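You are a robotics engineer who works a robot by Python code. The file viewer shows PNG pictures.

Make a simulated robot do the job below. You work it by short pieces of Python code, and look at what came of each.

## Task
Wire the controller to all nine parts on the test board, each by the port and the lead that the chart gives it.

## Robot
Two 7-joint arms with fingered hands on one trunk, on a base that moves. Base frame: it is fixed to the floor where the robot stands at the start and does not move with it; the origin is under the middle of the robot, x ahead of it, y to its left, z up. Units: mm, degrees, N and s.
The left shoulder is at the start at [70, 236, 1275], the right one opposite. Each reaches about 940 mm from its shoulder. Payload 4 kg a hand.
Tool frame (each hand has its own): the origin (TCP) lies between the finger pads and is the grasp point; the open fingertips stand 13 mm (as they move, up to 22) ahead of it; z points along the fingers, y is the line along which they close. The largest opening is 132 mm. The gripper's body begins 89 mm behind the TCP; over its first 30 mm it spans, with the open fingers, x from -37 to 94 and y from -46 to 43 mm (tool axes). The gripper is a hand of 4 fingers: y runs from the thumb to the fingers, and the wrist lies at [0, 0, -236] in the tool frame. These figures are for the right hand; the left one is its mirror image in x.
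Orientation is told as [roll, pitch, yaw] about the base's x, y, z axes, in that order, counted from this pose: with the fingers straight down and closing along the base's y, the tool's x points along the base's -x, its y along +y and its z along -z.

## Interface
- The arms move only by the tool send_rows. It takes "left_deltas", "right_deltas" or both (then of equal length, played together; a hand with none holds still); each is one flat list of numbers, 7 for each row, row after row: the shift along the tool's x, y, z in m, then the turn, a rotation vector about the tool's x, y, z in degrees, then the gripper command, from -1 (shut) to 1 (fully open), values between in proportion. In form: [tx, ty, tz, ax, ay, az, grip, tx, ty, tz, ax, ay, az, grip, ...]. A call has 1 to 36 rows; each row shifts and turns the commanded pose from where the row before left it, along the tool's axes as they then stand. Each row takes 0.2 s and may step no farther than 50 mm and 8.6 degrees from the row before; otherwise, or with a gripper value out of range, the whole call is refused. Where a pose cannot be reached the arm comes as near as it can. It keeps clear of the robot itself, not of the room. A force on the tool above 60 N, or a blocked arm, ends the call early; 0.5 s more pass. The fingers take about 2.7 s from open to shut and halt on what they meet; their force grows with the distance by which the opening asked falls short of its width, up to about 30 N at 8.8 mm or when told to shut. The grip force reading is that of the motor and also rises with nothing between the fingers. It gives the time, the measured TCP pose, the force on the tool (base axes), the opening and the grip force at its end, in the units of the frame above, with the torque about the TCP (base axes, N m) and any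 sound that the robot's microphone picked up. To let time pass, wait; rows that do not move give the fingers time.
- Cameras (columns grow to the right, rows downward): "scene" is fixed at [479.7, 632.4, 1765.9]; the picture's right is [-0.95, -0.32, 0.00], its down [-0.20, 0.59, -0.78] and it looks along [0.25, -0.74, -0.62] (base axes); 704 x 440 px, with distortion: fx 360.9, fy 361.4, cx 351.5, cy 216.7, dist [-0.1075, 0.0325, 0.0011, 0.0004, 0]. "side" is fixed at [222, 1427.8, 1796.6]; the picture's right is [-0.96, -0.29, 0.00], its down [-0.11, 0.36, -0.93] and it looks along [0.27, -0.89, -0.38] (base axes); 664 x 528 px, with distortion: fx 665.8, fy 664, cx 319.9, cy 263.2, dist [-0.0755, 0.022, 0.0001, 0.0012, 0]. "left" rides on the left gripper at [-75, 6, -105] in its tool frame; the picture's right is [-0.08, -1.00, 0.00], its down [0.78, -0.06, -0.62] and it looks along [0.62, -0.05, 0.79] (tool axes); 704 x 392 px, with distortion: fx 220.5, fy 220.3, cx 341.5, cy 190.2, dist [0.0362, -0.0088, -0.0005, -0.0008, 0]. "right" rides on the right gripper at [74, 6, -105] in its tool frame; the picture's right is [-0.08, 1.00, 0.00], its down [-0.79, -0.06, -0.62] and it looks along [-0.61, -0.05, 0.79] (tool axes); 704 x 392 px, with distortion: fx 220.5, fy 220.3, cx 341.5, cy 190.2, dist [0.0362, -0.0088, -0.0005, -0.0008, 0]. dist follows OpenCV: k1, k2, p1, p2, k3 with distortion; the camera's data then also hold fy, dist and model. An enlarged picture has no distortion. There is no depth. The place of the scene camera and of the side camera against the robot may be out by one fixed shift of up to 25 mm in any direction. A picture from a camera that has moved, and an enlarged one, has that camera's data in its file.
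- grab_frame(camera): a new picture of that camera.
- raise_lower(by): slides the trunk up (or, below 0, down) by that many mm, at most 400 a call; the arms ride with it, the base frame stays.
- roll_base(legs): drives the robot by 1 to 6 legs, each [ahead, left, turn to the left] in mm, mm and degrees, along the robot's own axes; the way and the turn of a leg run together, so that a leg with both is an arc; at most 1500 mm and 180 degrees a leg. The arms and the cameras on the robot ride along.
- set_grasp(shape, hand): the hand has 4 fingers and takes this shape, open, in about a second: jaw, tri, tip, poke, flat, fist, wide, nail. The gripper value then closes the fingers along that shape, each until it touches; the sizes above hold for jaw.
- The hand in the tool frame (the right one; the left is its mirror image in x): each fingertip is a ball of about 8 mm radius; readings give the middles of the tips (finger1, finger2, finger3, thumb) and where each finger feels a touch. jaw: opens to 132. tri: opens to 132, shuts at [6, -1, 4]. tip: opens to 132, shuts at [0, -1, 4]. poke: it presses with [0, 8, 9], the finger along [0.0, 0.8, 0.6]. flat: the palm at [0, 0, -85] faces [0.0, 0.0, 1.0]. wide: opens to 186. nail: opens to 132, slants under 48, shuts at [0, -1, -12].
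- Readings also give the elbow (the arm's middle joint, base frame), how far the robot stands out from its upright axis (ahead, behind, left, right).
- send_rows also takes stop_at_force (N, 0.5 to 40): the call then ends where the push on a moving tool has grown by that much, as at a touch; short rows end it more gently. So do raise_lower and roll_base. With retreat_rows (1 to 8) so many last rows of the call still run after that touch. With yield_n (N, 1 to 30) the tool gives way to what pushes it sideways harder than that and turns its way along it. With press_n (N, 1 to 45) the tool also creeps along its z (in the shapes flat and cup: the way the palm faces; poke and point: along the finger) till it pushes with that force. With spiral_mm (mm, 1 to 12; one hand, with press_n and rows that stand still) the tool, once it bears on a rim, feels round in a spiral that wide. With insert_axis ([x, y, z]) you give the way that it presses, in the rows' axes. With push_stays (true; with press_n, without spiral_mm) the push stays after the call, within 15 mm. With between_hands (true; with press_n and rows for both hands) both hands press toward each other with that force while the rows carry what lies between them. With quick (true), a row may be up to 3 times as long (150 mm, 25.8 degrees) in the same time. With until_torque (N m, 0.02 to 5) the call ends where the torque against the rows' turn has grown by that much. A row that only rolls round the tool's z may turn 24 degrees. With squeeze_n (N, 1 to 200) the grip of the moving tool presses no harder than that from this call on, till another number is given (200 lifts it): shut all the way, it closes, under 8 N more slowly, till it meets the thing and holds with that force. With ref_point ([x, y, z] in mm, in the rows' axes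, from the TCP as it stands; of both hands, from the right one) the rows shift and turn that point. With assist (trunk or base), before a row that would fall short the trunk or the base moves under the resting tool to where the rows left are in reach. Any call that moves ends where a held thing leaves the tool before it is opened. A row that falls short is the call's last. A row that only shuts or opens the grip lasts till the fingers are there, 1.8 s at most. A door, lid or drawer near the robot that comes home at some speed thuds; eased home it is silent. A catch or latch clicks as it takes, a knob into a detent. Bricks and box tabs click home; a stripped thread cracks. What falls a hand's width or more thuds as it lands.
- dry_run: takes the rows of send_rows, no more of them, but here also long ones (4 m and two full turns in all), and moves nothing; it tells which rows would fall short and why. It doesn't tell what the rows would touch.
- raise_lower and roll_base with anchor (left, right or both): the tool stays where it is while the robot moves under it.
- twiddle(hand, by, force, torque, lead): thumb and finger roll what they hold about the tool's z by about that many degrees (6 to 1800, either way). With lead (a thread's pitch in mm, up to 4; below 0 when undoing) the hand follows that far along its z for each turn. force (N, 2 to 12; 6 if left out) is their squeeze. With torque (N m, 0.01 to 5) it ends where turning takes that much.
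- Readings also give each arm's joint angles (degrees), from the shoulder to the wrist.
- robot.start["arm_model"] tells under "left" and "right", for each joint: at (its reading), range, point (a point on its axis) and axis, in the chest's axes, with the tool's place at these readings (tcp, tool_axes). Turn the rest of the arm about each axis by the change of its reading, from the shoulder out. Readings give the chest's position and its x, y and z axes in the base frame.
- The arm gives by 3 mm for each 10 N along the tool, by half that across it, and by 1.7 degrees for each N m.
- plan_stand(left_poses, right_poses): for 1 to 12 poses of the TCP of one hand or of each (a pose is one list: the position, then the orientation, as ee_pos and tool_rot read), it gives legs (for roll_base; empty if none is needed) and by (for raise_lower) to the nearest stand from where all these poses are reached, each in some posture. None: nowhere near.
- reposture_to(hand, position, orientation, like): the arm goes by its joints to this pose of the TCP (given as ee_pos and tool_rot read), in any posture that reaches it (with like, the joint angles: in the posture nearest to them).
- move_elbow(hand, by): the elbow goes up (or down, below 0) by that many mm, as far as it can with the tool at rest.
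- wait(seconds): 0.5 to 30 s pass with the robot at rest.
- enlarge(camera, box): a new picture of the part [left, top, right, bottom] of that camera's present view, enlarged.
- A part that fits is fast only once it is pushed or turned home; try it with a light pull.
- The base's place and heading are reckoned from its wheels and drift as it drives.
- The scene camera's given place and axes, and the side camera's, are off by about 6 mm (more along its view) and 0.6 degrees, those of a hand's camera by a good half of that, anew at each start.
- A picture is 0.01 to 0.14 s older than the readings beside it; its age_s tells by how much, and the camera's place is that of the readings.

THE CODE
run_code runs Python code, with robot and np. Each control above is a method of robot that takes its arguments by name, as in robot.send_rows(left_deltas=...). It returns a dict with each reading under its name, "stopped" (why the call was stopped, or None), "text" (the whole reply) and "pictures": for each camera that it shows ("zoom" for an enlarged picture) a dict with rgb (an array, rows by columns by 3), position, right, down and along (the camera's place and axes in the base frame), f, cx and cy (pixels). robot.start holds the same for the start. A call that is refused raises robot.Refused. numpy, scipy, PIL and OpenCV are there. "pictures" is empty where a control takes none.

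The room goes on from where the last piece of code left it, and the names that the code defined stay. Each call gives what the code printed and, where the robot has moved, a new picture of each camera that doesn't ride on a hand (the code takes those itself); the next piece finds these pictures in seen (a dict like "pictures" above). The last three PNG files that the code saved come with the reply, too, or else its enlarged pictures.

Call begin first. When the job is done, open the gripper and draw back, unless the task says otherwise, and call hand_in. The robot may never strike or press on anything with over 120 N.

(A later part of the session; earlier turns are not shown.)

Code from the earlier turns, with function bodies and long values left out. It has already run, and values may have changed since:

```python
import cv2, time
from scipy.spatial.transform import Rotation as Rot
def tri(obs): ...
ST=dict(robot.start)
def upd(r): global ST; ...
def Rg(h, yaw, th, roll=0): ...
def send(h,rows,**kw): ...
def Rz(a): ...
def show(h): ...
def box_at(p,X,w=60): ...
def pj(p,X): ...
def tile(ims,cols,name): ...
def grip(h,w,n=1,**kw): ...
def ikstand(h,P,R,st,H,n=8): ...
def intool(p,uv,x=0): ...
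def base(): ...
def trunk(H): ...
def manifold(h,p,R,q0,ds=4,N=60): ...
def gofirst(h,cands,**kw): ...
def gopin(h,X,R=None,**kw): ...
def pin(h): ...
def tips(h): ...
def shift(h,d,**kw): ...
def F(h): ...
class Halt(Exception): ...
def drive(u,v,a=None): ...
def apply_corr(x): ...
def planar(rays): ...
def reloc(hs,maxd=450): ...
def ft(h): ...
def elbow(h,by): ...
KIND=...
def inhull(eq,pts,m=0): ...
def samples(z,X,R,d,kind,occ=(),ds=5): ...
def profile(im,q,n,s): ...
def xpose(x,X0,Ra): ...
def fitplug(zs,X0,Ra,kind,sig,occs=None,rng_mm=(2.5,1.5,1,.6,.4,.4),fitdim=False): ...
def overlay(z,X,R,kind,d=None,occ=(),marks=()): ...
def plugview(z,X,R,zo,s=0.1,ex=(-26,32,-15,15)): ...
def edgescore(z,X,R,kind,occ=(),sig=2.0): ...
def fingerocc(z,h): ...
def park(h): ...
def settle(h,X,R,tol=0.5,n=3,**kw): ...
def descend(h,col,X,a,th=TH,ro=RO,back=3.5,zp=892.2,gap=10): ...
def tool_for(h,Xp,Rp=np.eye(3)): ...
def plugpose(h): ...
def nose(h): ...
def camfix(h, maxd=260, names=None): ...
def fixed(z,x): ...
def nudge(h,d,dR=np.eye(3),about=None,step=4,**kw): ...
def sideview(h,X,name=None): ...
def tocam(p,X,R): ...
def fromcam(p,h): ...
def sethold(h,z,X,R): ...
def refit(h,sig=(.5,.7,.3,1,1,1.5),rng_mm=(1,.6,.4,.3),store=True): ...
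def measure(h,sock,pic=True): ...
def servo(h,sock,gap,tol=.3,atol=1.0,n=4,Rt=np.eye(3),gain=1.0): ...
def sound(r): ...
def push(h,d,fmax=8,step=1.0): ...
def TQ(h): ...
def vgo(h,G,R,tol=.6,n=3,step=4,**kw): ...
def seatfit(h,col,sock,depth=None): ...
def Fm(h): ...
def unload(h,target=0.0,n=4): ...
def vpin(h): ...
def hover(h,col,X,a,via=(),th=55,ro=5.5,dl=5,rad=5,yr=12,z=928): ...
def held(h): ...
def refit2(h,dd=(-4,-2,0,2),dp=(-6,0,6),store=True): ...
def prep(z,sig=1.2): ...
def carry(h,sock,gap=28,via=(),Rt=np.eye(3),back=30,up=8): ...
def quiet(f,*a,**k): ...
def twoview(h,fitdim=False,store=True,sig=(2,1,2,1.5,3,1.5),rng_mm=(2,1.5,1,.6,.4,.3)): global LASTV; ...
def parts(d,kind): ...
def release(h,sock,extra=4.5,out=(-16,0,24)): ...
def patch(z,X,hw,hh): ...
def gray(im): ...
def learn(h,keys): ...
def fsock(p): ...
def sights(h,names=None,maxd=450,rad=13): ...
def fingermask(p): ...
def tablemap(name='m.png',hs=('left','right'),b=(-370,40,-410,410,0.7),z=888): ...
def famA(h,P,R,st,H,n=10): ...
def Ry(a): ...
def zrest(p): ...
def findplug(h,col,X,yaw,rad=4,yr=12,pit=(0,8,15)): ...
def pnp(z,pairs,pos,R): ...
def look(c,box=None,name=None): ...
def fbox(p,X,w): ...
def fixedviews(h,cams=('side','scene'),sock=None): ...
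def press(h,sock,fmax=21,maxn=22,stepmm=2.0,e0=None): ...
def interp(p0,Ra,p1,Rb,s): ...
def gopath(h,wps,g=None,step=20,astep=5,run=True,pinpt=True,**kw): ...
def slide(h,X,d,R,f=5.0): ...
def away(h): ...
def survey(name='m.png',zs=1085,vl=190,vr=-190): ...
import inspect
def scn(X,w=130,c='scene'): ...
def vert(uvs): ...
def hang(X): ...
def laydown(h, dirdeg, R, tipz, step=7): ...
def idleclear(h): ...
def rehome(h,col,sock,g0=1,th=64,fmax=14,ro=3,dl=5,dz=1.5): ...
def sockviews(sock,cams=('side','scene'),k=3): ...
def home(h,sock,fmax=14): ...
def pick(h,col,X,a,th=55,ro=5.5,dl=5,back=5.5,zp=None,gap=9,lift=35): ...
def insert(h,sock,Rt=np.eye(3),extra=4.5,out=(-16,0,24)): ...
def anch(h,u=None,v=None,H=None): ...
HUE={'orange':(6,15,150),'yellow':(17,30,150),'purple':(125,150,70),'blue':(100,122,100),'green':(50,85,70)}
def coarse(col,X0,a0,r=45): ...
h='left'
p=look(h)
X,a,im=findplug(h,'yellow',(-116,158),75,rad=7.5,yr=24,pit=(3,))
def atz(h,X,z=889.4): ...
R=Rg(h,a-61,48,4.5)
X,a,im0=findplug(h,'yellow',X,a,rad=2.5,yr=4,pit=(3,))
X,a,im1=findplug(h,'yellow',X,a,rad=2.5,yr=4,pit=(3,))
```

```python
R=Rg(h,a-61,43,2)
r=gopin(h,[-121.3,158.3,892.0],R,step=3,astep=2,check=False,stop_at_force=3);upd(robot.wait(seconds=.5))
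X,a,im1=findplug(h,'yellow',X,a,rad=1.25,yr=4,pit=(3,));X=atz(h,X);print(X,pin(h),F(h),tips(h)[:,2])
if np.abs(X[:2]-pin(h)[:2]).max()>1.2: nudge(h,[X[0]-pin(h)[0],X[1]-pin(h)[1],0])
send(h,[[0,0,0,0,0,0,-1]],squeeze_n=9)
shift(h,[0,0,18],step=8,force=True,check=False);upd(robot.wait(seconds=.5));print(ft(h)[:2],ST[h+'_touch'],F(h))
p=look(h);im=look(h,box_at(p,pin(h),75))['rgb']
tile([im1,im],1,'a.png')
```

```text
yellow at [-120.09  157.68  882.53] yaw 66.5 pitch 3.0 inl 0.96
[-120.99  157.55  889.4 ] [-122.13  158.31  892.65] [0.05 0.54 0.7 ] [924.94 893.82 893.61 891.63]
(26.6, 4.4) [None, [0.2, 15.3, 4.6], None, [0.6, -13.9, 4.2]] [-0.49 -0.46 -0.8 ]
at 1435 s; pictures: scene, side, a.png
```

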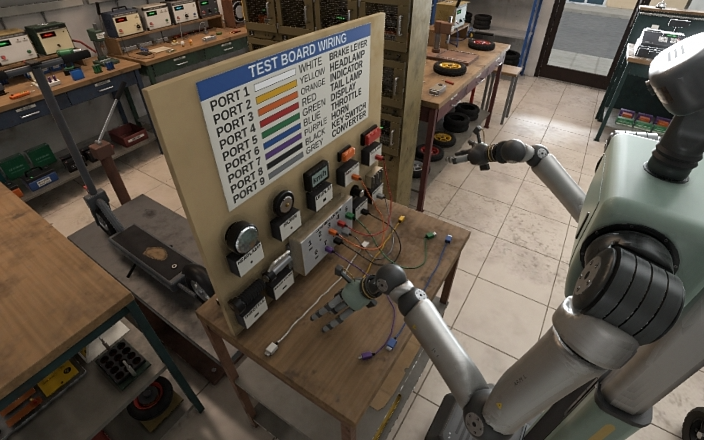

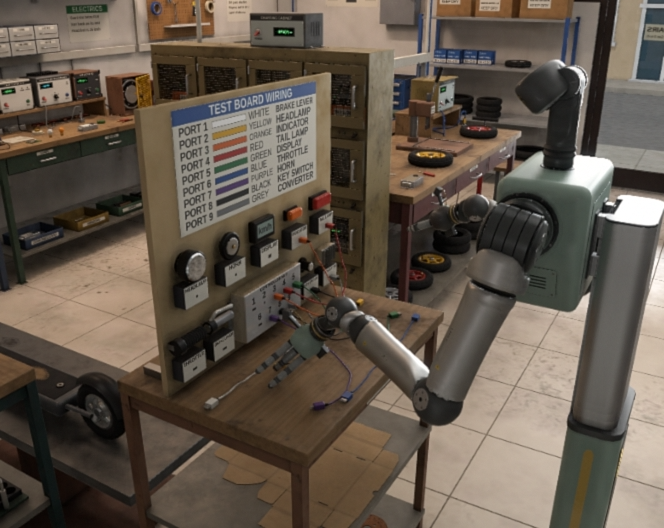

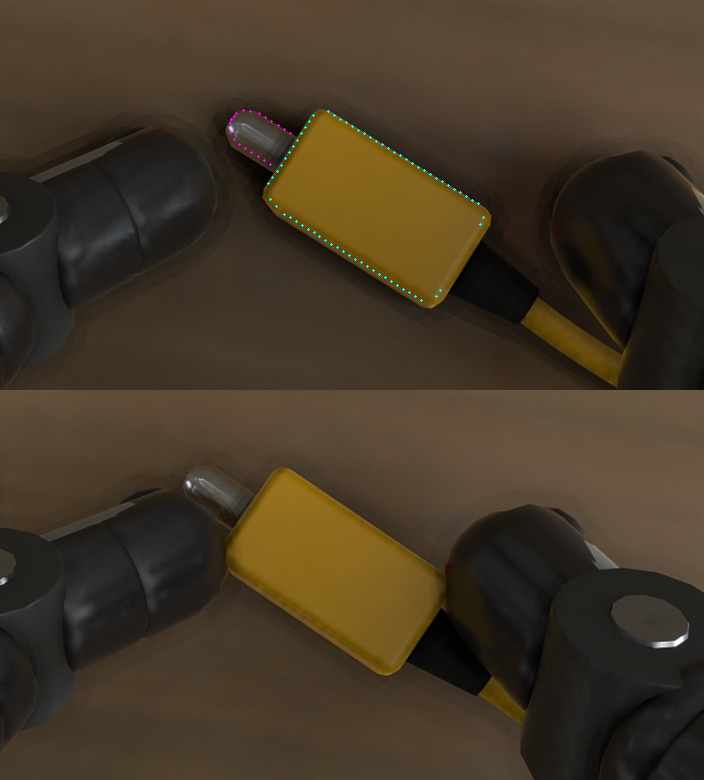

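```python
Rd=Rg(h,16,37,8)
gopath(h,[((-122,230,914),Rg(h,12,40,5)),((-122,330,912),Rd)],step=6,astep=3);print(ft(h)[:2],F(h),tips(h)[:,2])
r=gopin(h,(-122,326,895.5),Rd,step=4,check=False,stop_at_force=3);print(r['stopped'],pin(h),F(h))
grip(h,38,2,squeeze_n=200)
shift(h,[0,0,40],step=7,force=True,check=False)
gopath(h,[((-190,250,1070),Rg(h,0,60,0))],step=25,astep=6);grip(h,132,1);upd(robot.wait(seconds=.5))
tablemap('m.png',hs=('left',))
tile([scn((-150,0,920),150)],1,'a.png')
```

```text
(26.6, 3.8) [-0.45 -0.24 -0.2 ] [941.79 912.86 913.79 909.6 ]
None [-122.43  327.73  896.78] [0.57 0.17 0.2 ]
at 1451 s; pictures: scene, side, m.png, a.png
```

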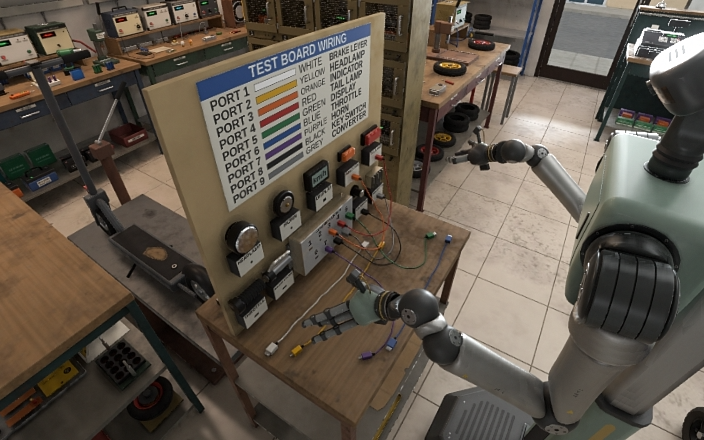

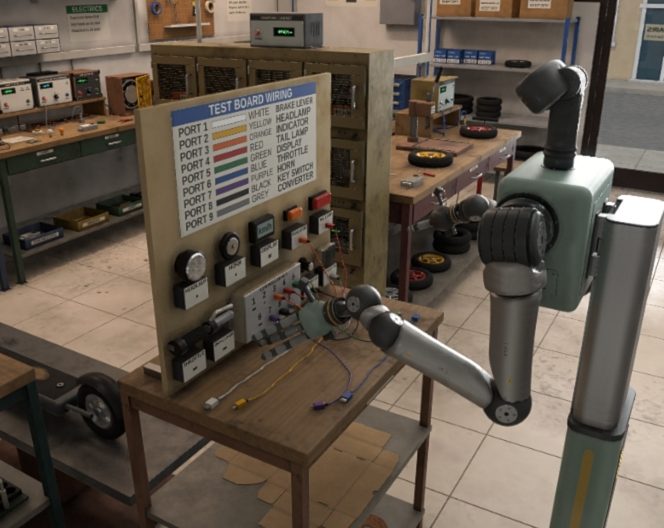

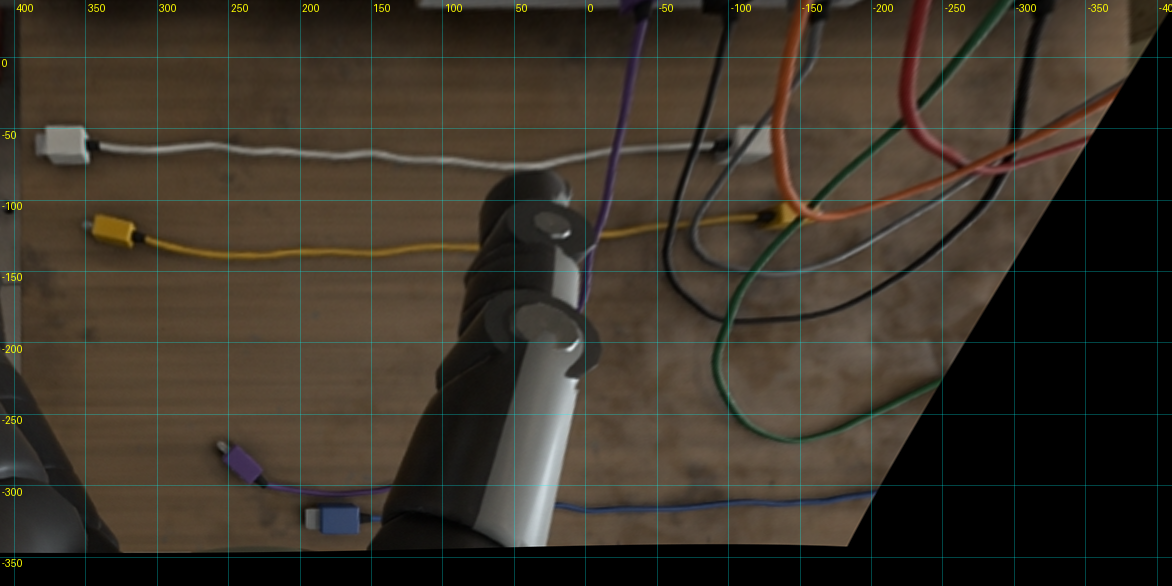

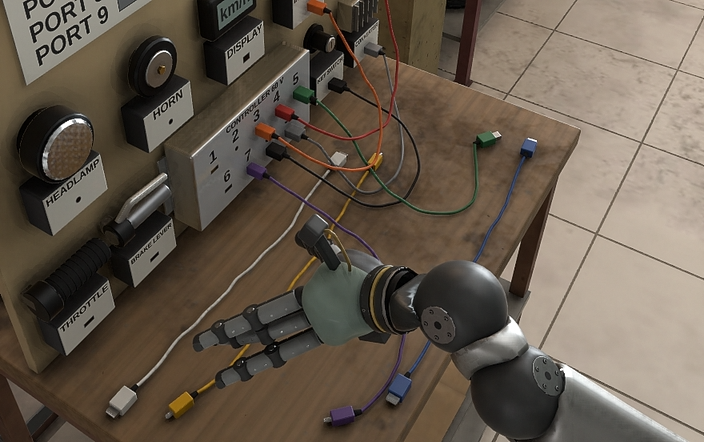

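```python
gopath('right',[((-200,-600,1110),Rg('right',-25,62))],step=35,astep=7)
c,a0=coarse('blue',(-300,-297),-85)
grip(h,38,1)
X,a,im=hover(h,'blue',c,-82,via=[((-230,50,1080),Rg(h,-35,62,2)),((-290,-230,1020),Rg(h,-70,56,5))],th=50,ro=7,dl=4,rad=7.5,yr=16)
show(h);tile([im,scn((-270,-280,900),60)],1,'a.png')
```

```text
coarse blue [-297.5 -300.4] -81.9 458.64
blue at [-300.12 -299.76  889.  ] yaw -84.2 pitch 0.3 inl 1.0
left B [-294.75 -296.54  928.6 ] rpy [ 10.8  -49.4  -86.31] F [-0.55 -0.27 -0.8 ] w 38.9 gf 0.0 q [ 16.8  -5.6 -44.1  86.4 -39.1 -45.7  98.7] elb [-558.    154.32 1047.1 ]
at 1460 s; pictures: scene, side, a.png
```

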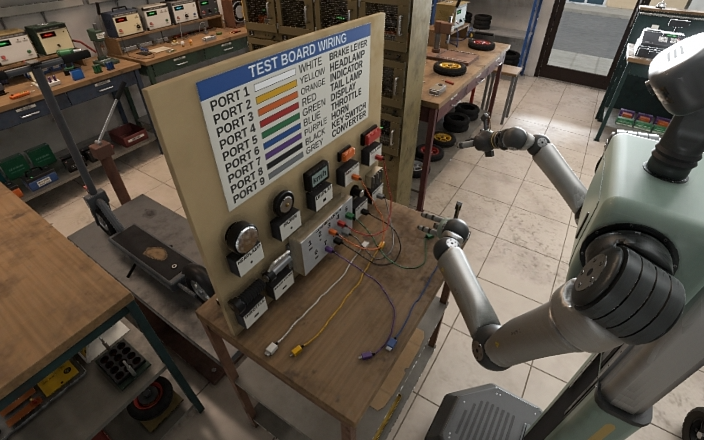

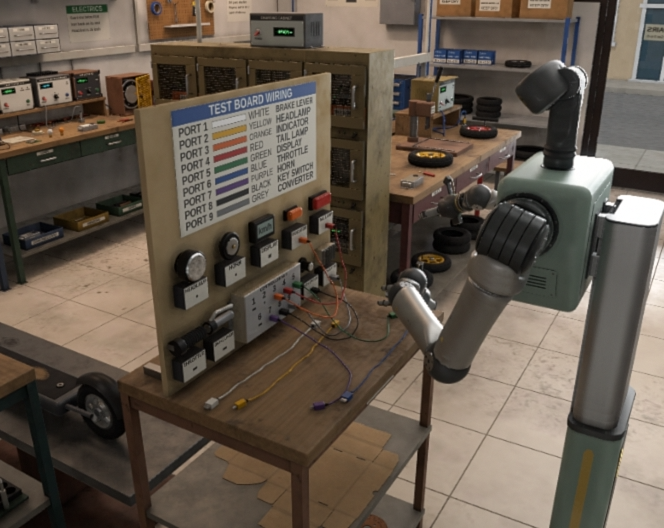

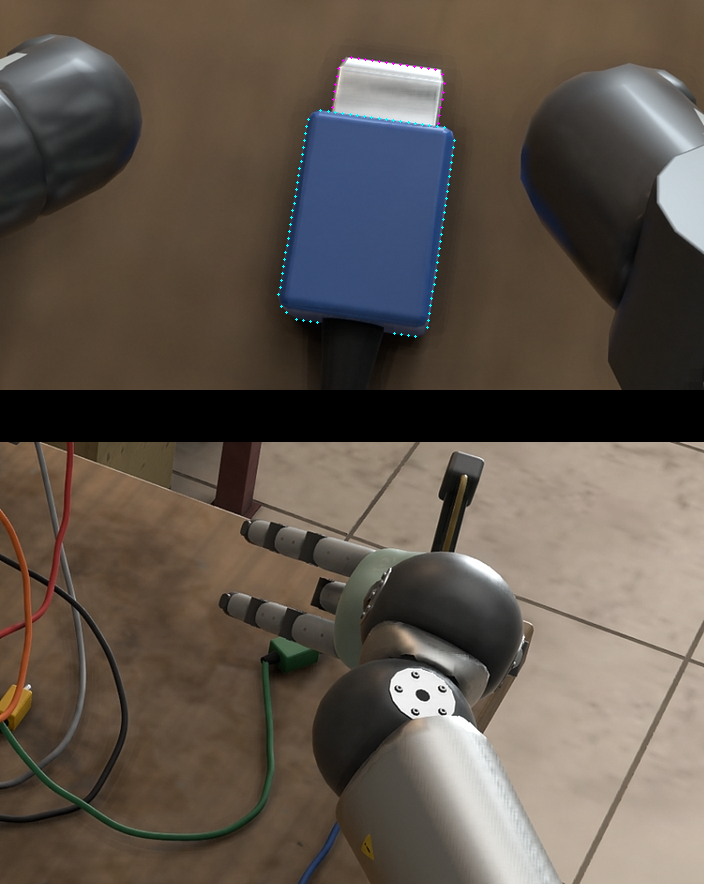

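```python
ims=pick(h,'blue',X,a,th=52,ro=6,dl=4,back=5.5);idleclear(h)
gopath(h,[((-275,-272,990),Rg(h,-70,60,4)),((-260,-200,1120),Rg(h,-50,75,0))],step=12,astep=4)
anch(h,-880,-60,1440)
gopath(h,[((-255,-110,1225),Rg(h,-25,88,0)),((-260,0,1305),Rg(h,0,98,0))],step=12,astep=4);upd(robot.wait(seconds=.5));show(h)
tile(ims+[scn((-300,130,920),80),scn((-300,130,950),100,'side')],2,'a.png')
```

```text
STOPPED stopped in row 1 (left hand): the force on the tool changed by as much as was asked; the commanded pose now lies on the row's line, as far along as the tool got
pin err [0.38 0.73 1.54] tips z [933.11 895.88 896.09 892.26] F [0.6  0.08 0.7 ]
blue at [-298.99 -299.01  888.31] yaw -84.2 pitch 0.2 inl 1.0
pinch will be [-5.6 -0.7  5.4]
STOPPED stopped in row 1 (left hand): the force on the tool changed by as much as was asked; the commanded pose now lies on the row's line, as far along as the tool got
blue at [-298.88 -298.87  888.21] yaw -84.1 pitch 0.1 inl 1.0
pinch will be [-5.  -0.7  5.6] [-0.8  -0.45  1.2 ]
(16.1, 24.7) [None, [-0.4, 8.8, 3.1], None, [-0.5, -11.3, 3.5]]
refit [-0.54 -0.58  0.97  1.01 -0.23  0.02] inl 1.0 132
refit [-0.    0.   -0.02  0.03 -0.01  0.06] inl 1.0 129
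pinch in plug [-5.4  0.   5. ] lean 51.8 y axis [-3.9  4.9]
clearance of tips behind the plug front [ 2.5 11.1 30.  10.6] lateral [ 79.  16.  82. -14.] z [31.  6. -6.  5.]
base [-884.92  -65.23   -0.61] H 1440.3
left B [-263.2 -199.8 1121.3] rpy [  1.2  -75.1  -51.51] F [-0.12  0.38  0.  ] w 16.1 gf 25.1 q [ 13.    0.6 -24.3  96.6 -30.6 -28.1 104.5] elb [-704.06  162.44 1109.2 ]
left B [-264.75    3.21 1302.5 ] rpy [ 179.4   -82.1  -179.41] F [ 0.73  0.01 -0.4 ] w 16.1 gf 25.0 q [  0.   -6.3 -32.6 122.9  34.  -19.9  65.8] elb [-784.26  117.81 1095.5 ]
at 1487 s; pictures: scene, side, a.png
```

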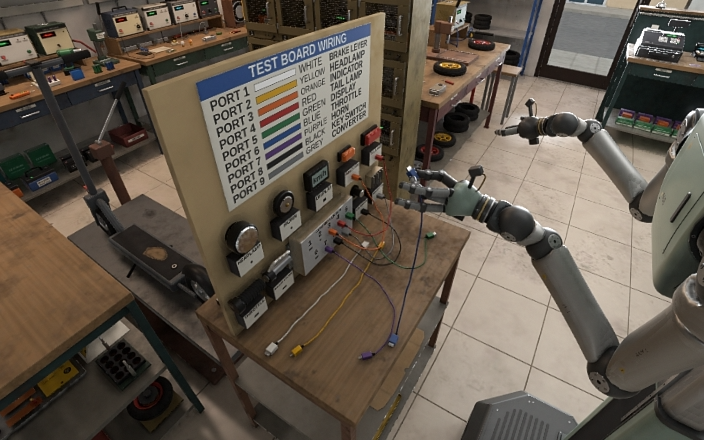

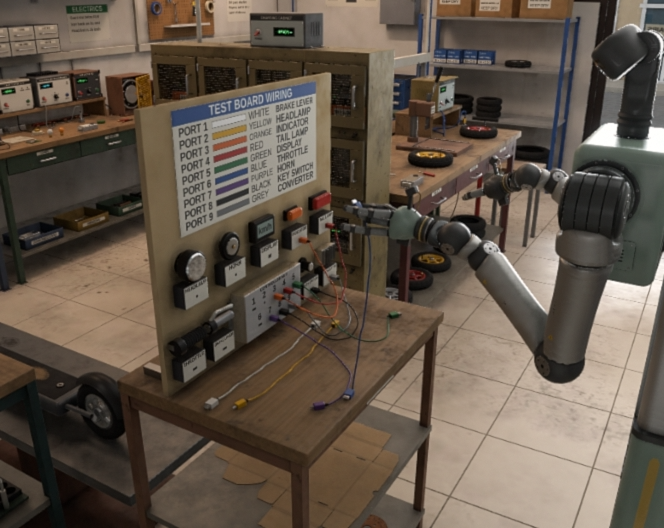

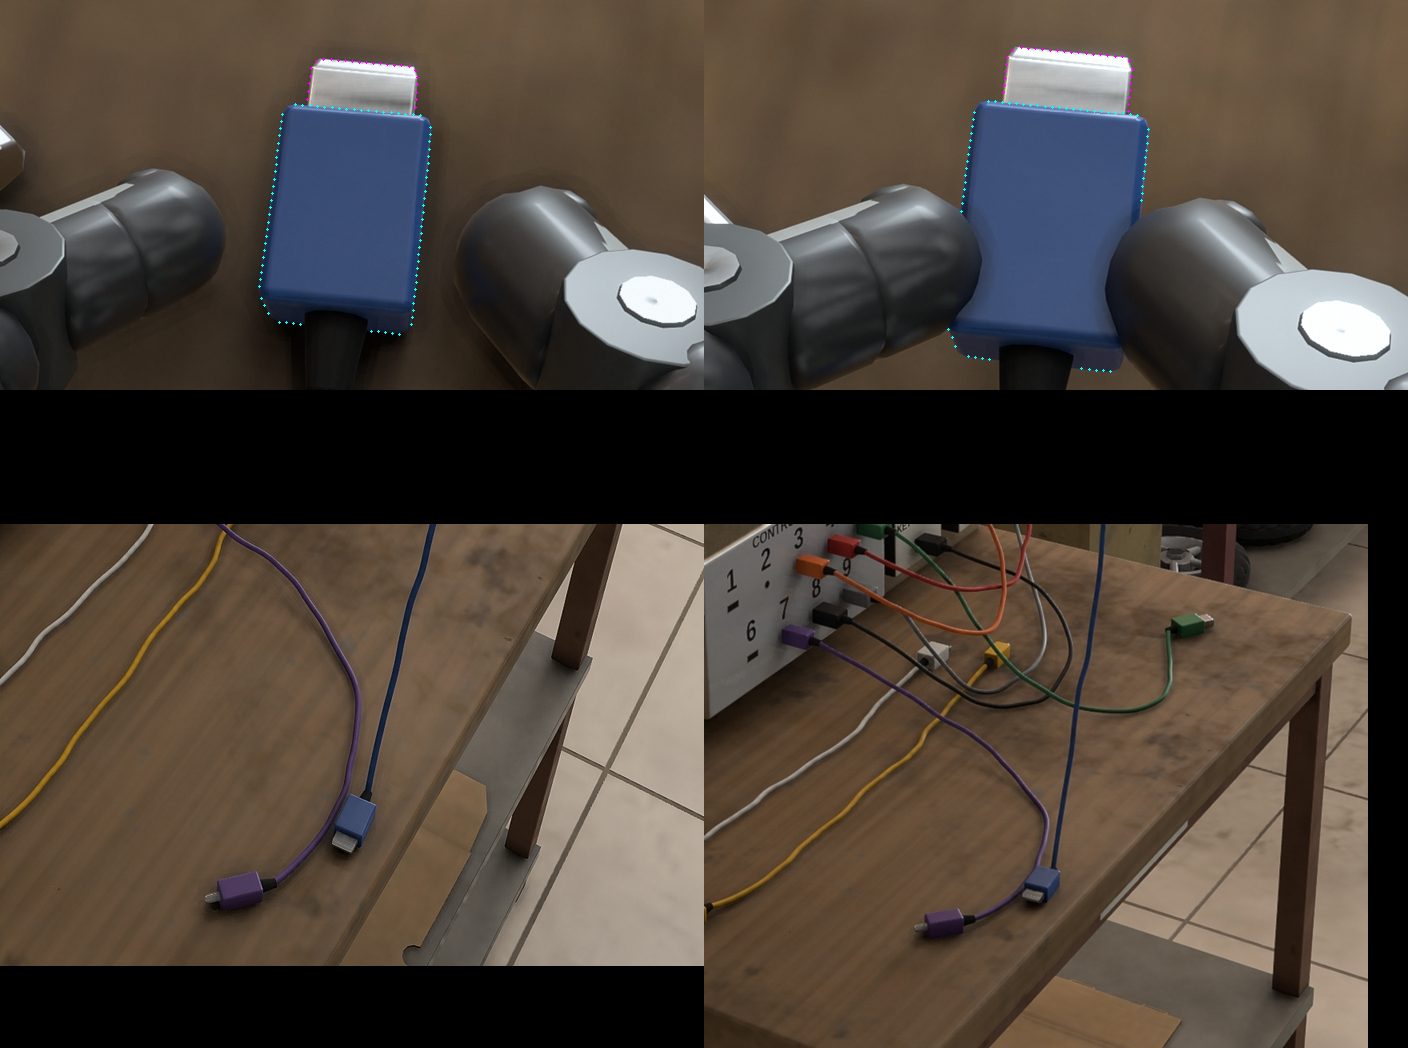

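```python
Rb=Rg(h,45,102,0)
gopath(h,[((-282,110,1335),Rg(h,5,102,0)),((-285,160,1412),Rg(h,10,104,0)),((-158,332,1412),Rb),((-158,332,1385),Rb)],step=12,astep=4);upd(robot.wait(seconds=3));show(h)
ps=hang((-178,312,915));tile([p['rgb'] for p in ps],1,'a.png')
```

```text
left B [-161.71  329.52 1383.6 ] rpy [ 179.5   -78.2  -134.61] F [-0.05 -0.54 -0.6 ] w 16.3 gf 25.0 q [ 29.6  -6.   -4.3  99.2  50.6 -10.9  57.9] elb [-610.9   131.99 1156.7 ]
at 1501 s; pictures: scene, side, a.png
```

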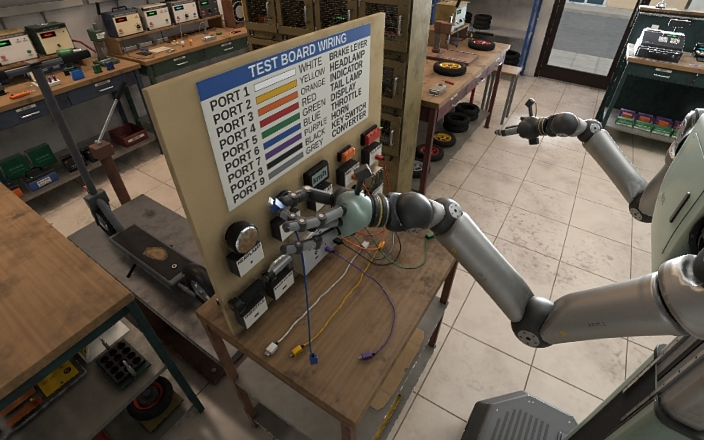

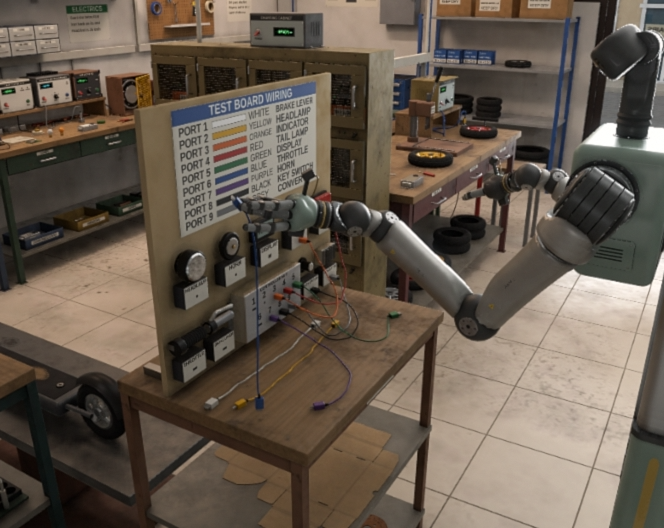

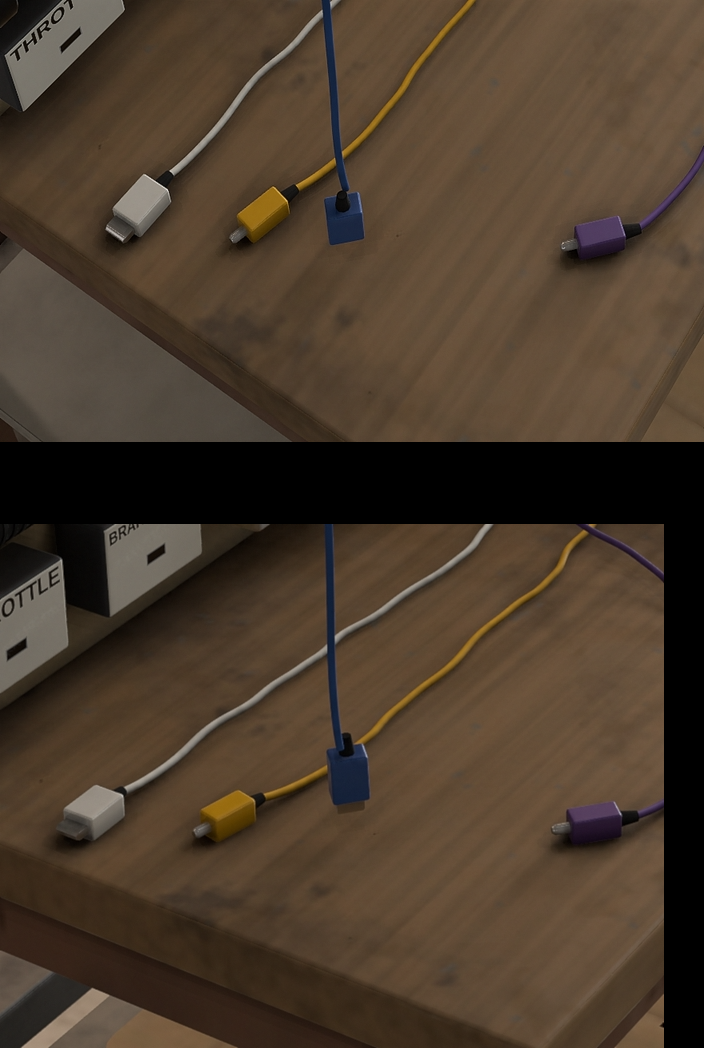

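```python
Xh,_=tri([(ps[0],(345,218)),(ps[1],(348,774-524))]);print(Xh,pin(h))
def hangfit(col,X0,rad=6):
    ps=hang(X0);k=KIND[col];best=[]
    occ=[np.zeros(p['rgb'].shape[:2],np.uint8) for p in ps]
    # centre by colour
    obs=[]
    for p in ps:
        hsv=cv2.cvtColor(np.ascontiguousarray(p['rgb']),cv2.COLOR_RGB2HSV).astype(int)
        if col=='white': m=(hsv[...,1]<55)&(hsv[...,2]>85)
        else: lo,hi,s=HUE[col];m=(hsv[...,0]>=lo)&(hsv[...,0]<=hi)&(hsv[...,1]>s)
        m=cv2.morphologyEx(m.astype(np.uint8),cv2.MORPH_OPEN,cv2.getStructuringElement(cv2.MORPH_ELLIPSE,(17,17)))
        n,lab,st,ce=cv2.connectedComponentsWithStats(m);c0=pj(p,np.array(X0,float));j=1+np.argmin(np.linalg.norm(ce[1:]-c0,axis=1));obs.append((p,ce[j]))
    X,res=tri(obs);out=[]
    for a in range(0,180,10):
        R=Rz(a)@Rot.from_euler('y',90,degrees=True).as_matrix()
        s=max(sum(edgescore(p,X+d,R,k,o,3.0) for p,o in zip(ps,occ)) for d in ([0,0,0],[.7,0,0],[-.7,0,0],[0,0,.7],[0,0,-.7]))
        out.append((round(float(s),2),a))
    out.sort(reverse=True);a=out[0][1];print('hang',X.round(1),res,out[:5])
    R=Rz(a)@Rot.from_euler('y',90,degrees=True).as_matrix()
    return X,a,[overlay(p,X,R,k) for p in ps]
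Rb=Rg(h,0,102,0)
gopath(h,[((-150,312,1385),Rb)],step=8,astep=3);upd(robot.wait(seconds=4))
Xh,ah,ims=hangfit('blue',Xh);tile(ims,1,'a.png')
```

```text
[-185.49  321.12  929.57] [-157.89  331.92 1384.52]
Traceback (most recent call last):
  File "code183", line 16, in <genexpr>
    s=max(sum(edgescore(p,X+d,R,k,o,3.0) for p,o in zip(ps,occ)) for d in ([0,0,0],[.7,0,0],[-.7,0,0],[0,0,.7],[0,0,-.7]))
          ~~~^^^^^^^^^^^^^^^^^^^^^^^^^^^^^^^^^^^^^^^^^^^^^^^^^^^
  File "code183", line 16, in <genexpr>
    s=max(sum(edgescore(p,X+d,R,k,o,3.0) for p,o in zip(ps,occ)) for d in ([0,0,0],[.7,0,0],[-.7,0,0],[0,0,.7],[0,0,-.7]))
              ~~~~~~~~~^^^^^^^^^^^^^^^^^
  File "code72", line 5, in edgescore
    sm,sc=samples(z,X,R,DIM[kind],kind,occ,ds=8)
          ~~~~~~~^^^^^^^^^^^^^^^^^^^^^^^^^^^^^^^
  File "code70", line 40, in samples
    for eq,m in occ: ok&=~inhull(eq,q,m)
        ^^^^
ValueError: too many values to unpack (expected 2)
at 1513 s; pictures: scene, side, 5311_zoom.png, 5313_zoom.png
```

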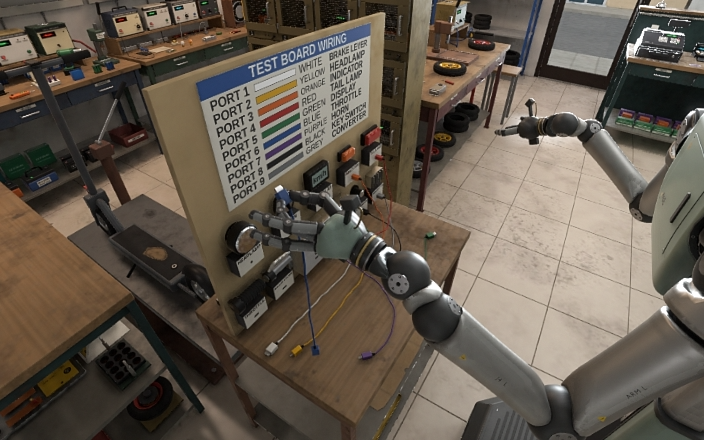

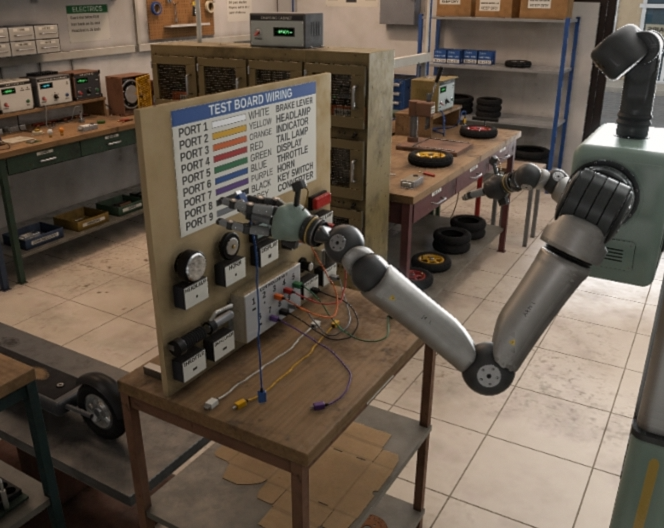

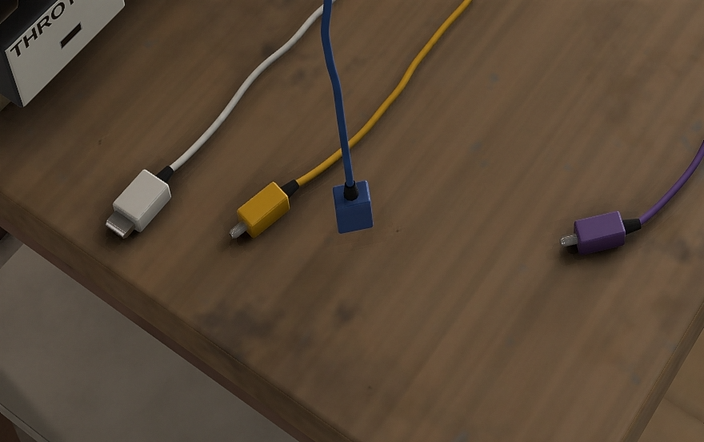

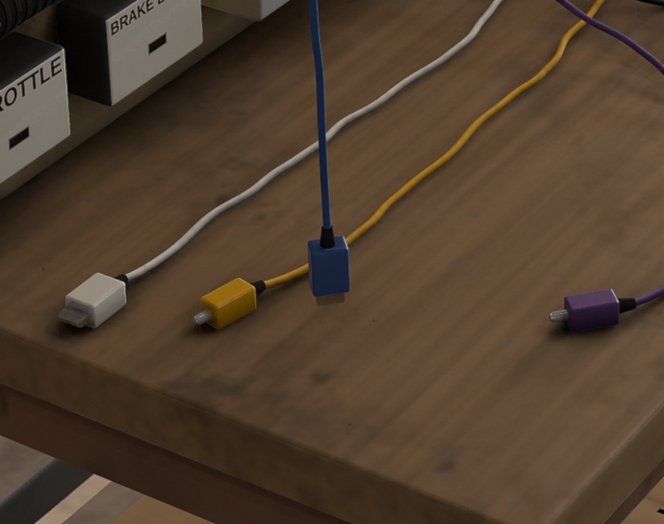

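```python
import textwrap
src=inspect.getsource(hangfit).replace("occ=[np.zeros(p['rgb'].shape[:2],np.uint8) for p in ps]","occ=[[],[]]");exec(src)
Xh,ah,ims=hangfit('blue',Xh);print(pin(h));tile(ims,1,'a.png')
```

```text
hang [-179.5  317.8  920.2] [0.1, 0.1] [(16.55, 130), (16.35, 140), (16.18, 120), (16.1, 150), (15.8, 110)]
[-149.2   312.78 1386.65]
at 1513 s; pictures: a.png
```

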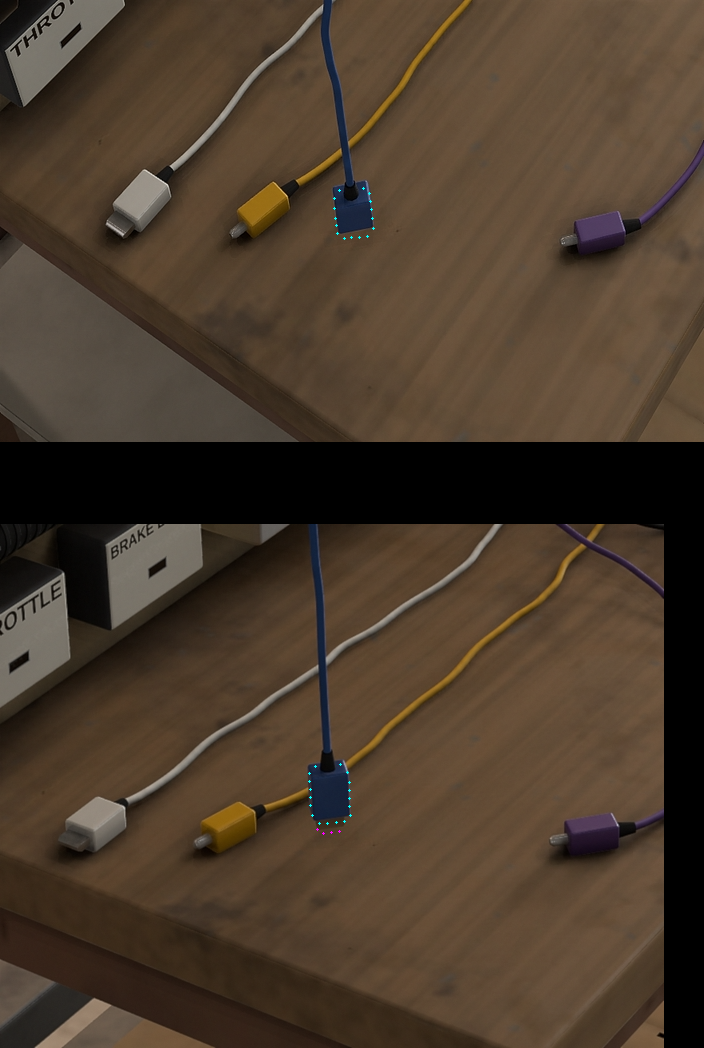

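```python
gopath(h,[((-172,340,1385),Rb)],step=5);upd(robot.wait(seconds=2.5))
P=np.array([-172,340,1375.]);d=Rz(-58)@[1,0,0]
gopath(h,[(P,Rb),(P+d*30-[0,0,13],Rb),(P+d*65-[0,0,36],Rb)],step=7);upd(robot.wait(seconds=.5))
im0=scn((-190,300,900),70)
gopath(h,[((-190,215,1325),Rb),((-235,140,1298),Rg(h,0,96,0))],step=8,astep=4);upd(robot.wait(seconds=.5))
tile([im0,scn((-190,300,900),70)],1,'a.png')
```

```text
at 1527 s; pictures: scene, side, a.png
```

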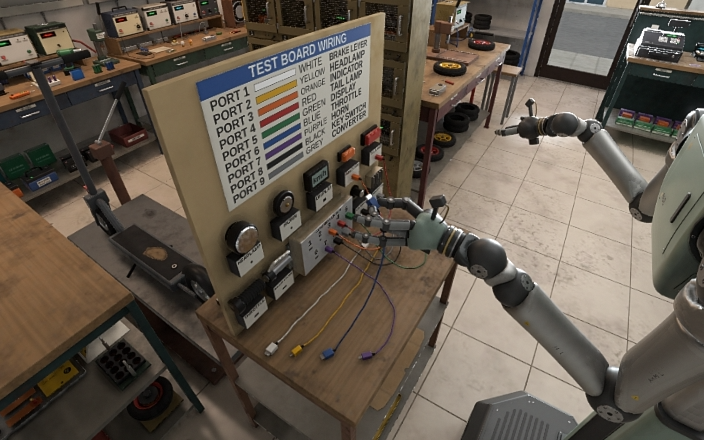

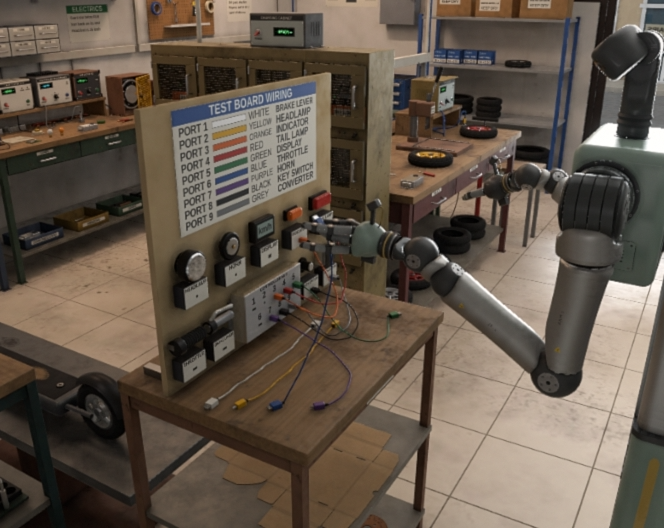

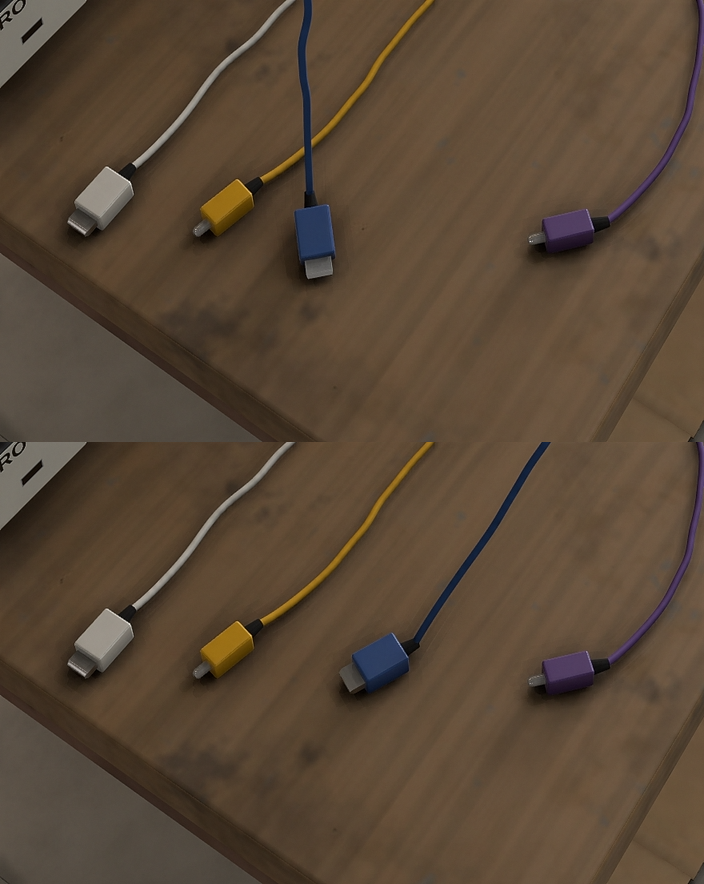

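```python
gopath(h,[((-190,70,1180),Rg(h,4,82,0)),((-150,70,1060),Rg(h,5,58,3))],step=12,astep=4)
anch(h,-760,-30,1370);upd(robot.wait(seconds=.5));show('right');reloc([h])
carry(h,'p6',35)
refit(h,sig=(1,1,1,2,3,2),rng_mm=(1.5,1,.6,.4,.3));im=refit(h);held(h);idleclear(h)
tile([im]+fixedviews(h,sock='p6')+[scn((-200,180,920),110)],2,'a.png')
```

```text
base [-761.46  -52.93   -0.51] H 1391.0
left B [-155.76   70.37 1063.6 ] rpy [  5.9  -58.    -0.31] F [-0.59 -0.81  0.4 ] w 15.9 gf 25.2 q [  2.9  -7.4 -29.2 116.4  60.3 -50.4  49.7] elb [-648.07  121.54 1050.7 ]
right B [-216.42 -628.5  1134.2 ] rpy [ -0.4   62.3  154.39] F [-0.25 -0.91  0.3 ] w 38.0 gf 0.0 q [ -7.6  28.2  37.  119.  -40.8 -53.5 144.4] elb [-711.77 -468.52 1096.  ]
reloc 18 [1.9  1.36 0.27] 1.05
left B [-64.58  72.61 959.1 ] rpy [  7.7  -51.6   -1.94] F [ 0.37 -0.51 -0.6 ] w 15.9 gf 25.4 q [ 12.4  -6.4 -20.8  89.4  37.4 -48.2  72.5] elb [-587.24  132.56 1059.1 ]
refit [ 0.41  0.26  0.17  1.31 -2.06  0.33] inl 1.0 129
refit [ 0.    0.   -0.    0.06 -0.05 -0.02] inl 1.0 133
pinch in plug [-5.6 -0.1  5. ] lean 49.6 y axis [-3.5  3.7]
clearance of tips behind the plug front [-0.2  9.8 29.7 10.7] lateral [ 79.  16.  79. -14.] z [ 26.   3. -10.   3.]
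at 1541 s; pictures: scene, side, a.png
```

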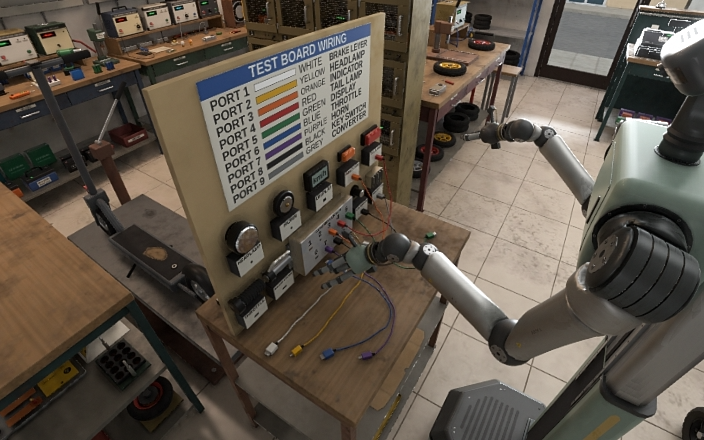

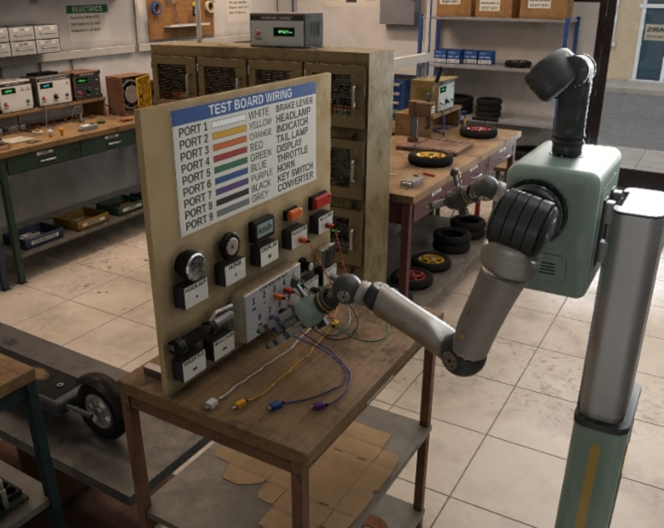

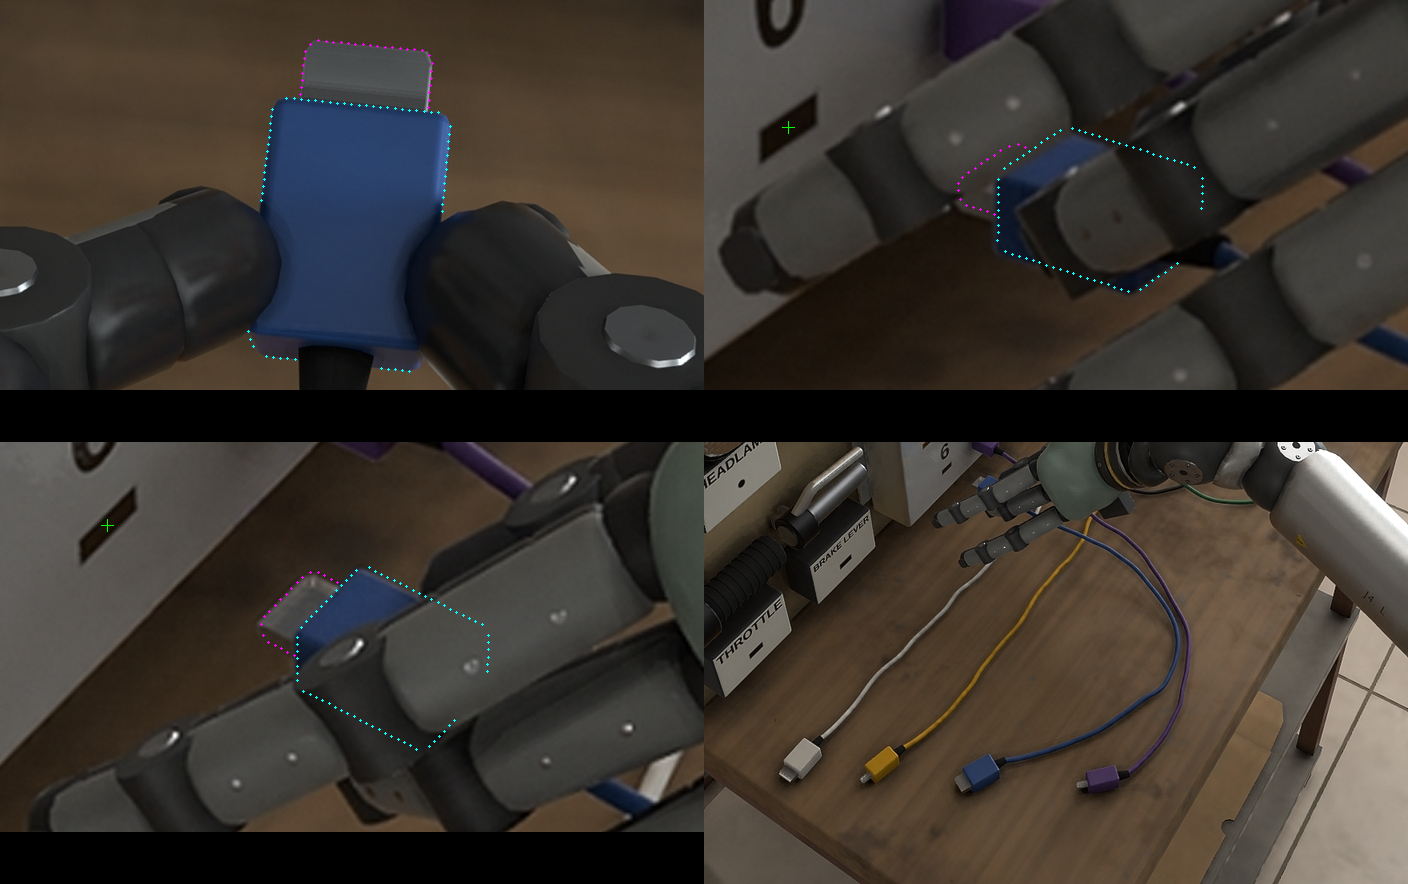

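```python
insert(h,'p6')
```

```text
tip [-35.91  -0.46   1.78] rpy [ 1.2 -2.1  0.6] F [ 0.4 -0.5 -0.6] fix [-1.7  0.4 -0.2] 6
 tip [-11.56   0.9    0.19] rpy [ 0.  -0.2 -0.2] F [-0.5  0.3 -0.3] fix [-1.4 -0.1  0. ] 8
 tip [-11.56   0.9    0.2 ] rpy [ 0.  -0.2 -0.2] F [-0.5  0.3 -0.3] fix [-1.4 -0.1  0. ] 8
 tip [-5.09  0.43 -0.61] rpy [ 0.  -0.2 -0.2] F [-0.1 -0.3  0.1] fix [-1.5  0.2  0.6] 8
 tip [-3.89  0.18 -0.08] rpy [ 0.  -0.2 -0.2] F [ 0.8  0.8 -0.5] fix [-0.6 -0.4 -1. ] 8
 tip [-3.25 -0.05 -0.01] rpy [ 0.  -0.2 -0.2] F [-0.1 -0.8 -0.2] fix [-0.6 -0.4 -1.1] 8
 0 d -1.1/9 v 0.1 z 0.3 F [ 0.4 -0.3  0.9] Tz 0.02  
 1 d 0.3/9 v 0.2 z 0.5 F [-0.8 -0.  -0.5] Tz 0.01  
 2 d 1.6/9 v 0.0 z 0.5 F [-3.  -0.4  0.2] Tz 0.04  
 3 d 2.6/9 v -0.2 z 0.3 F [-5.8  0.3  1.9] Tz 0.02  
 4 d 3.8/9 v -0.1 z -0.4 F [-7.1  0.9  1.1] Tz 0.0  
 5 d 4.9/9 v -0.2 z -0.2 F [-8.6 -0.   2.4] Tz 0.02  
 6 d 7.6/9 v 0.0 z -0.7 F [-8.2  0.1  3. ] Tz -0.02 ['heard: snap'] 
 pull [3.8 0.2 0.9] depth 6.8
  home d 8.6 [-9.3 -0.7  2.1]  
  home d 9.5 [-10.1  -1.1   1.3]  
  home d 9.9 [-14.   -1.3   2. ]  
 open (22.7, 0.0) [0.1 0.1 0.4]
 gap blue p6 0.1
SNAP True
at 1577 s; pictures: scene, side, a.png
```

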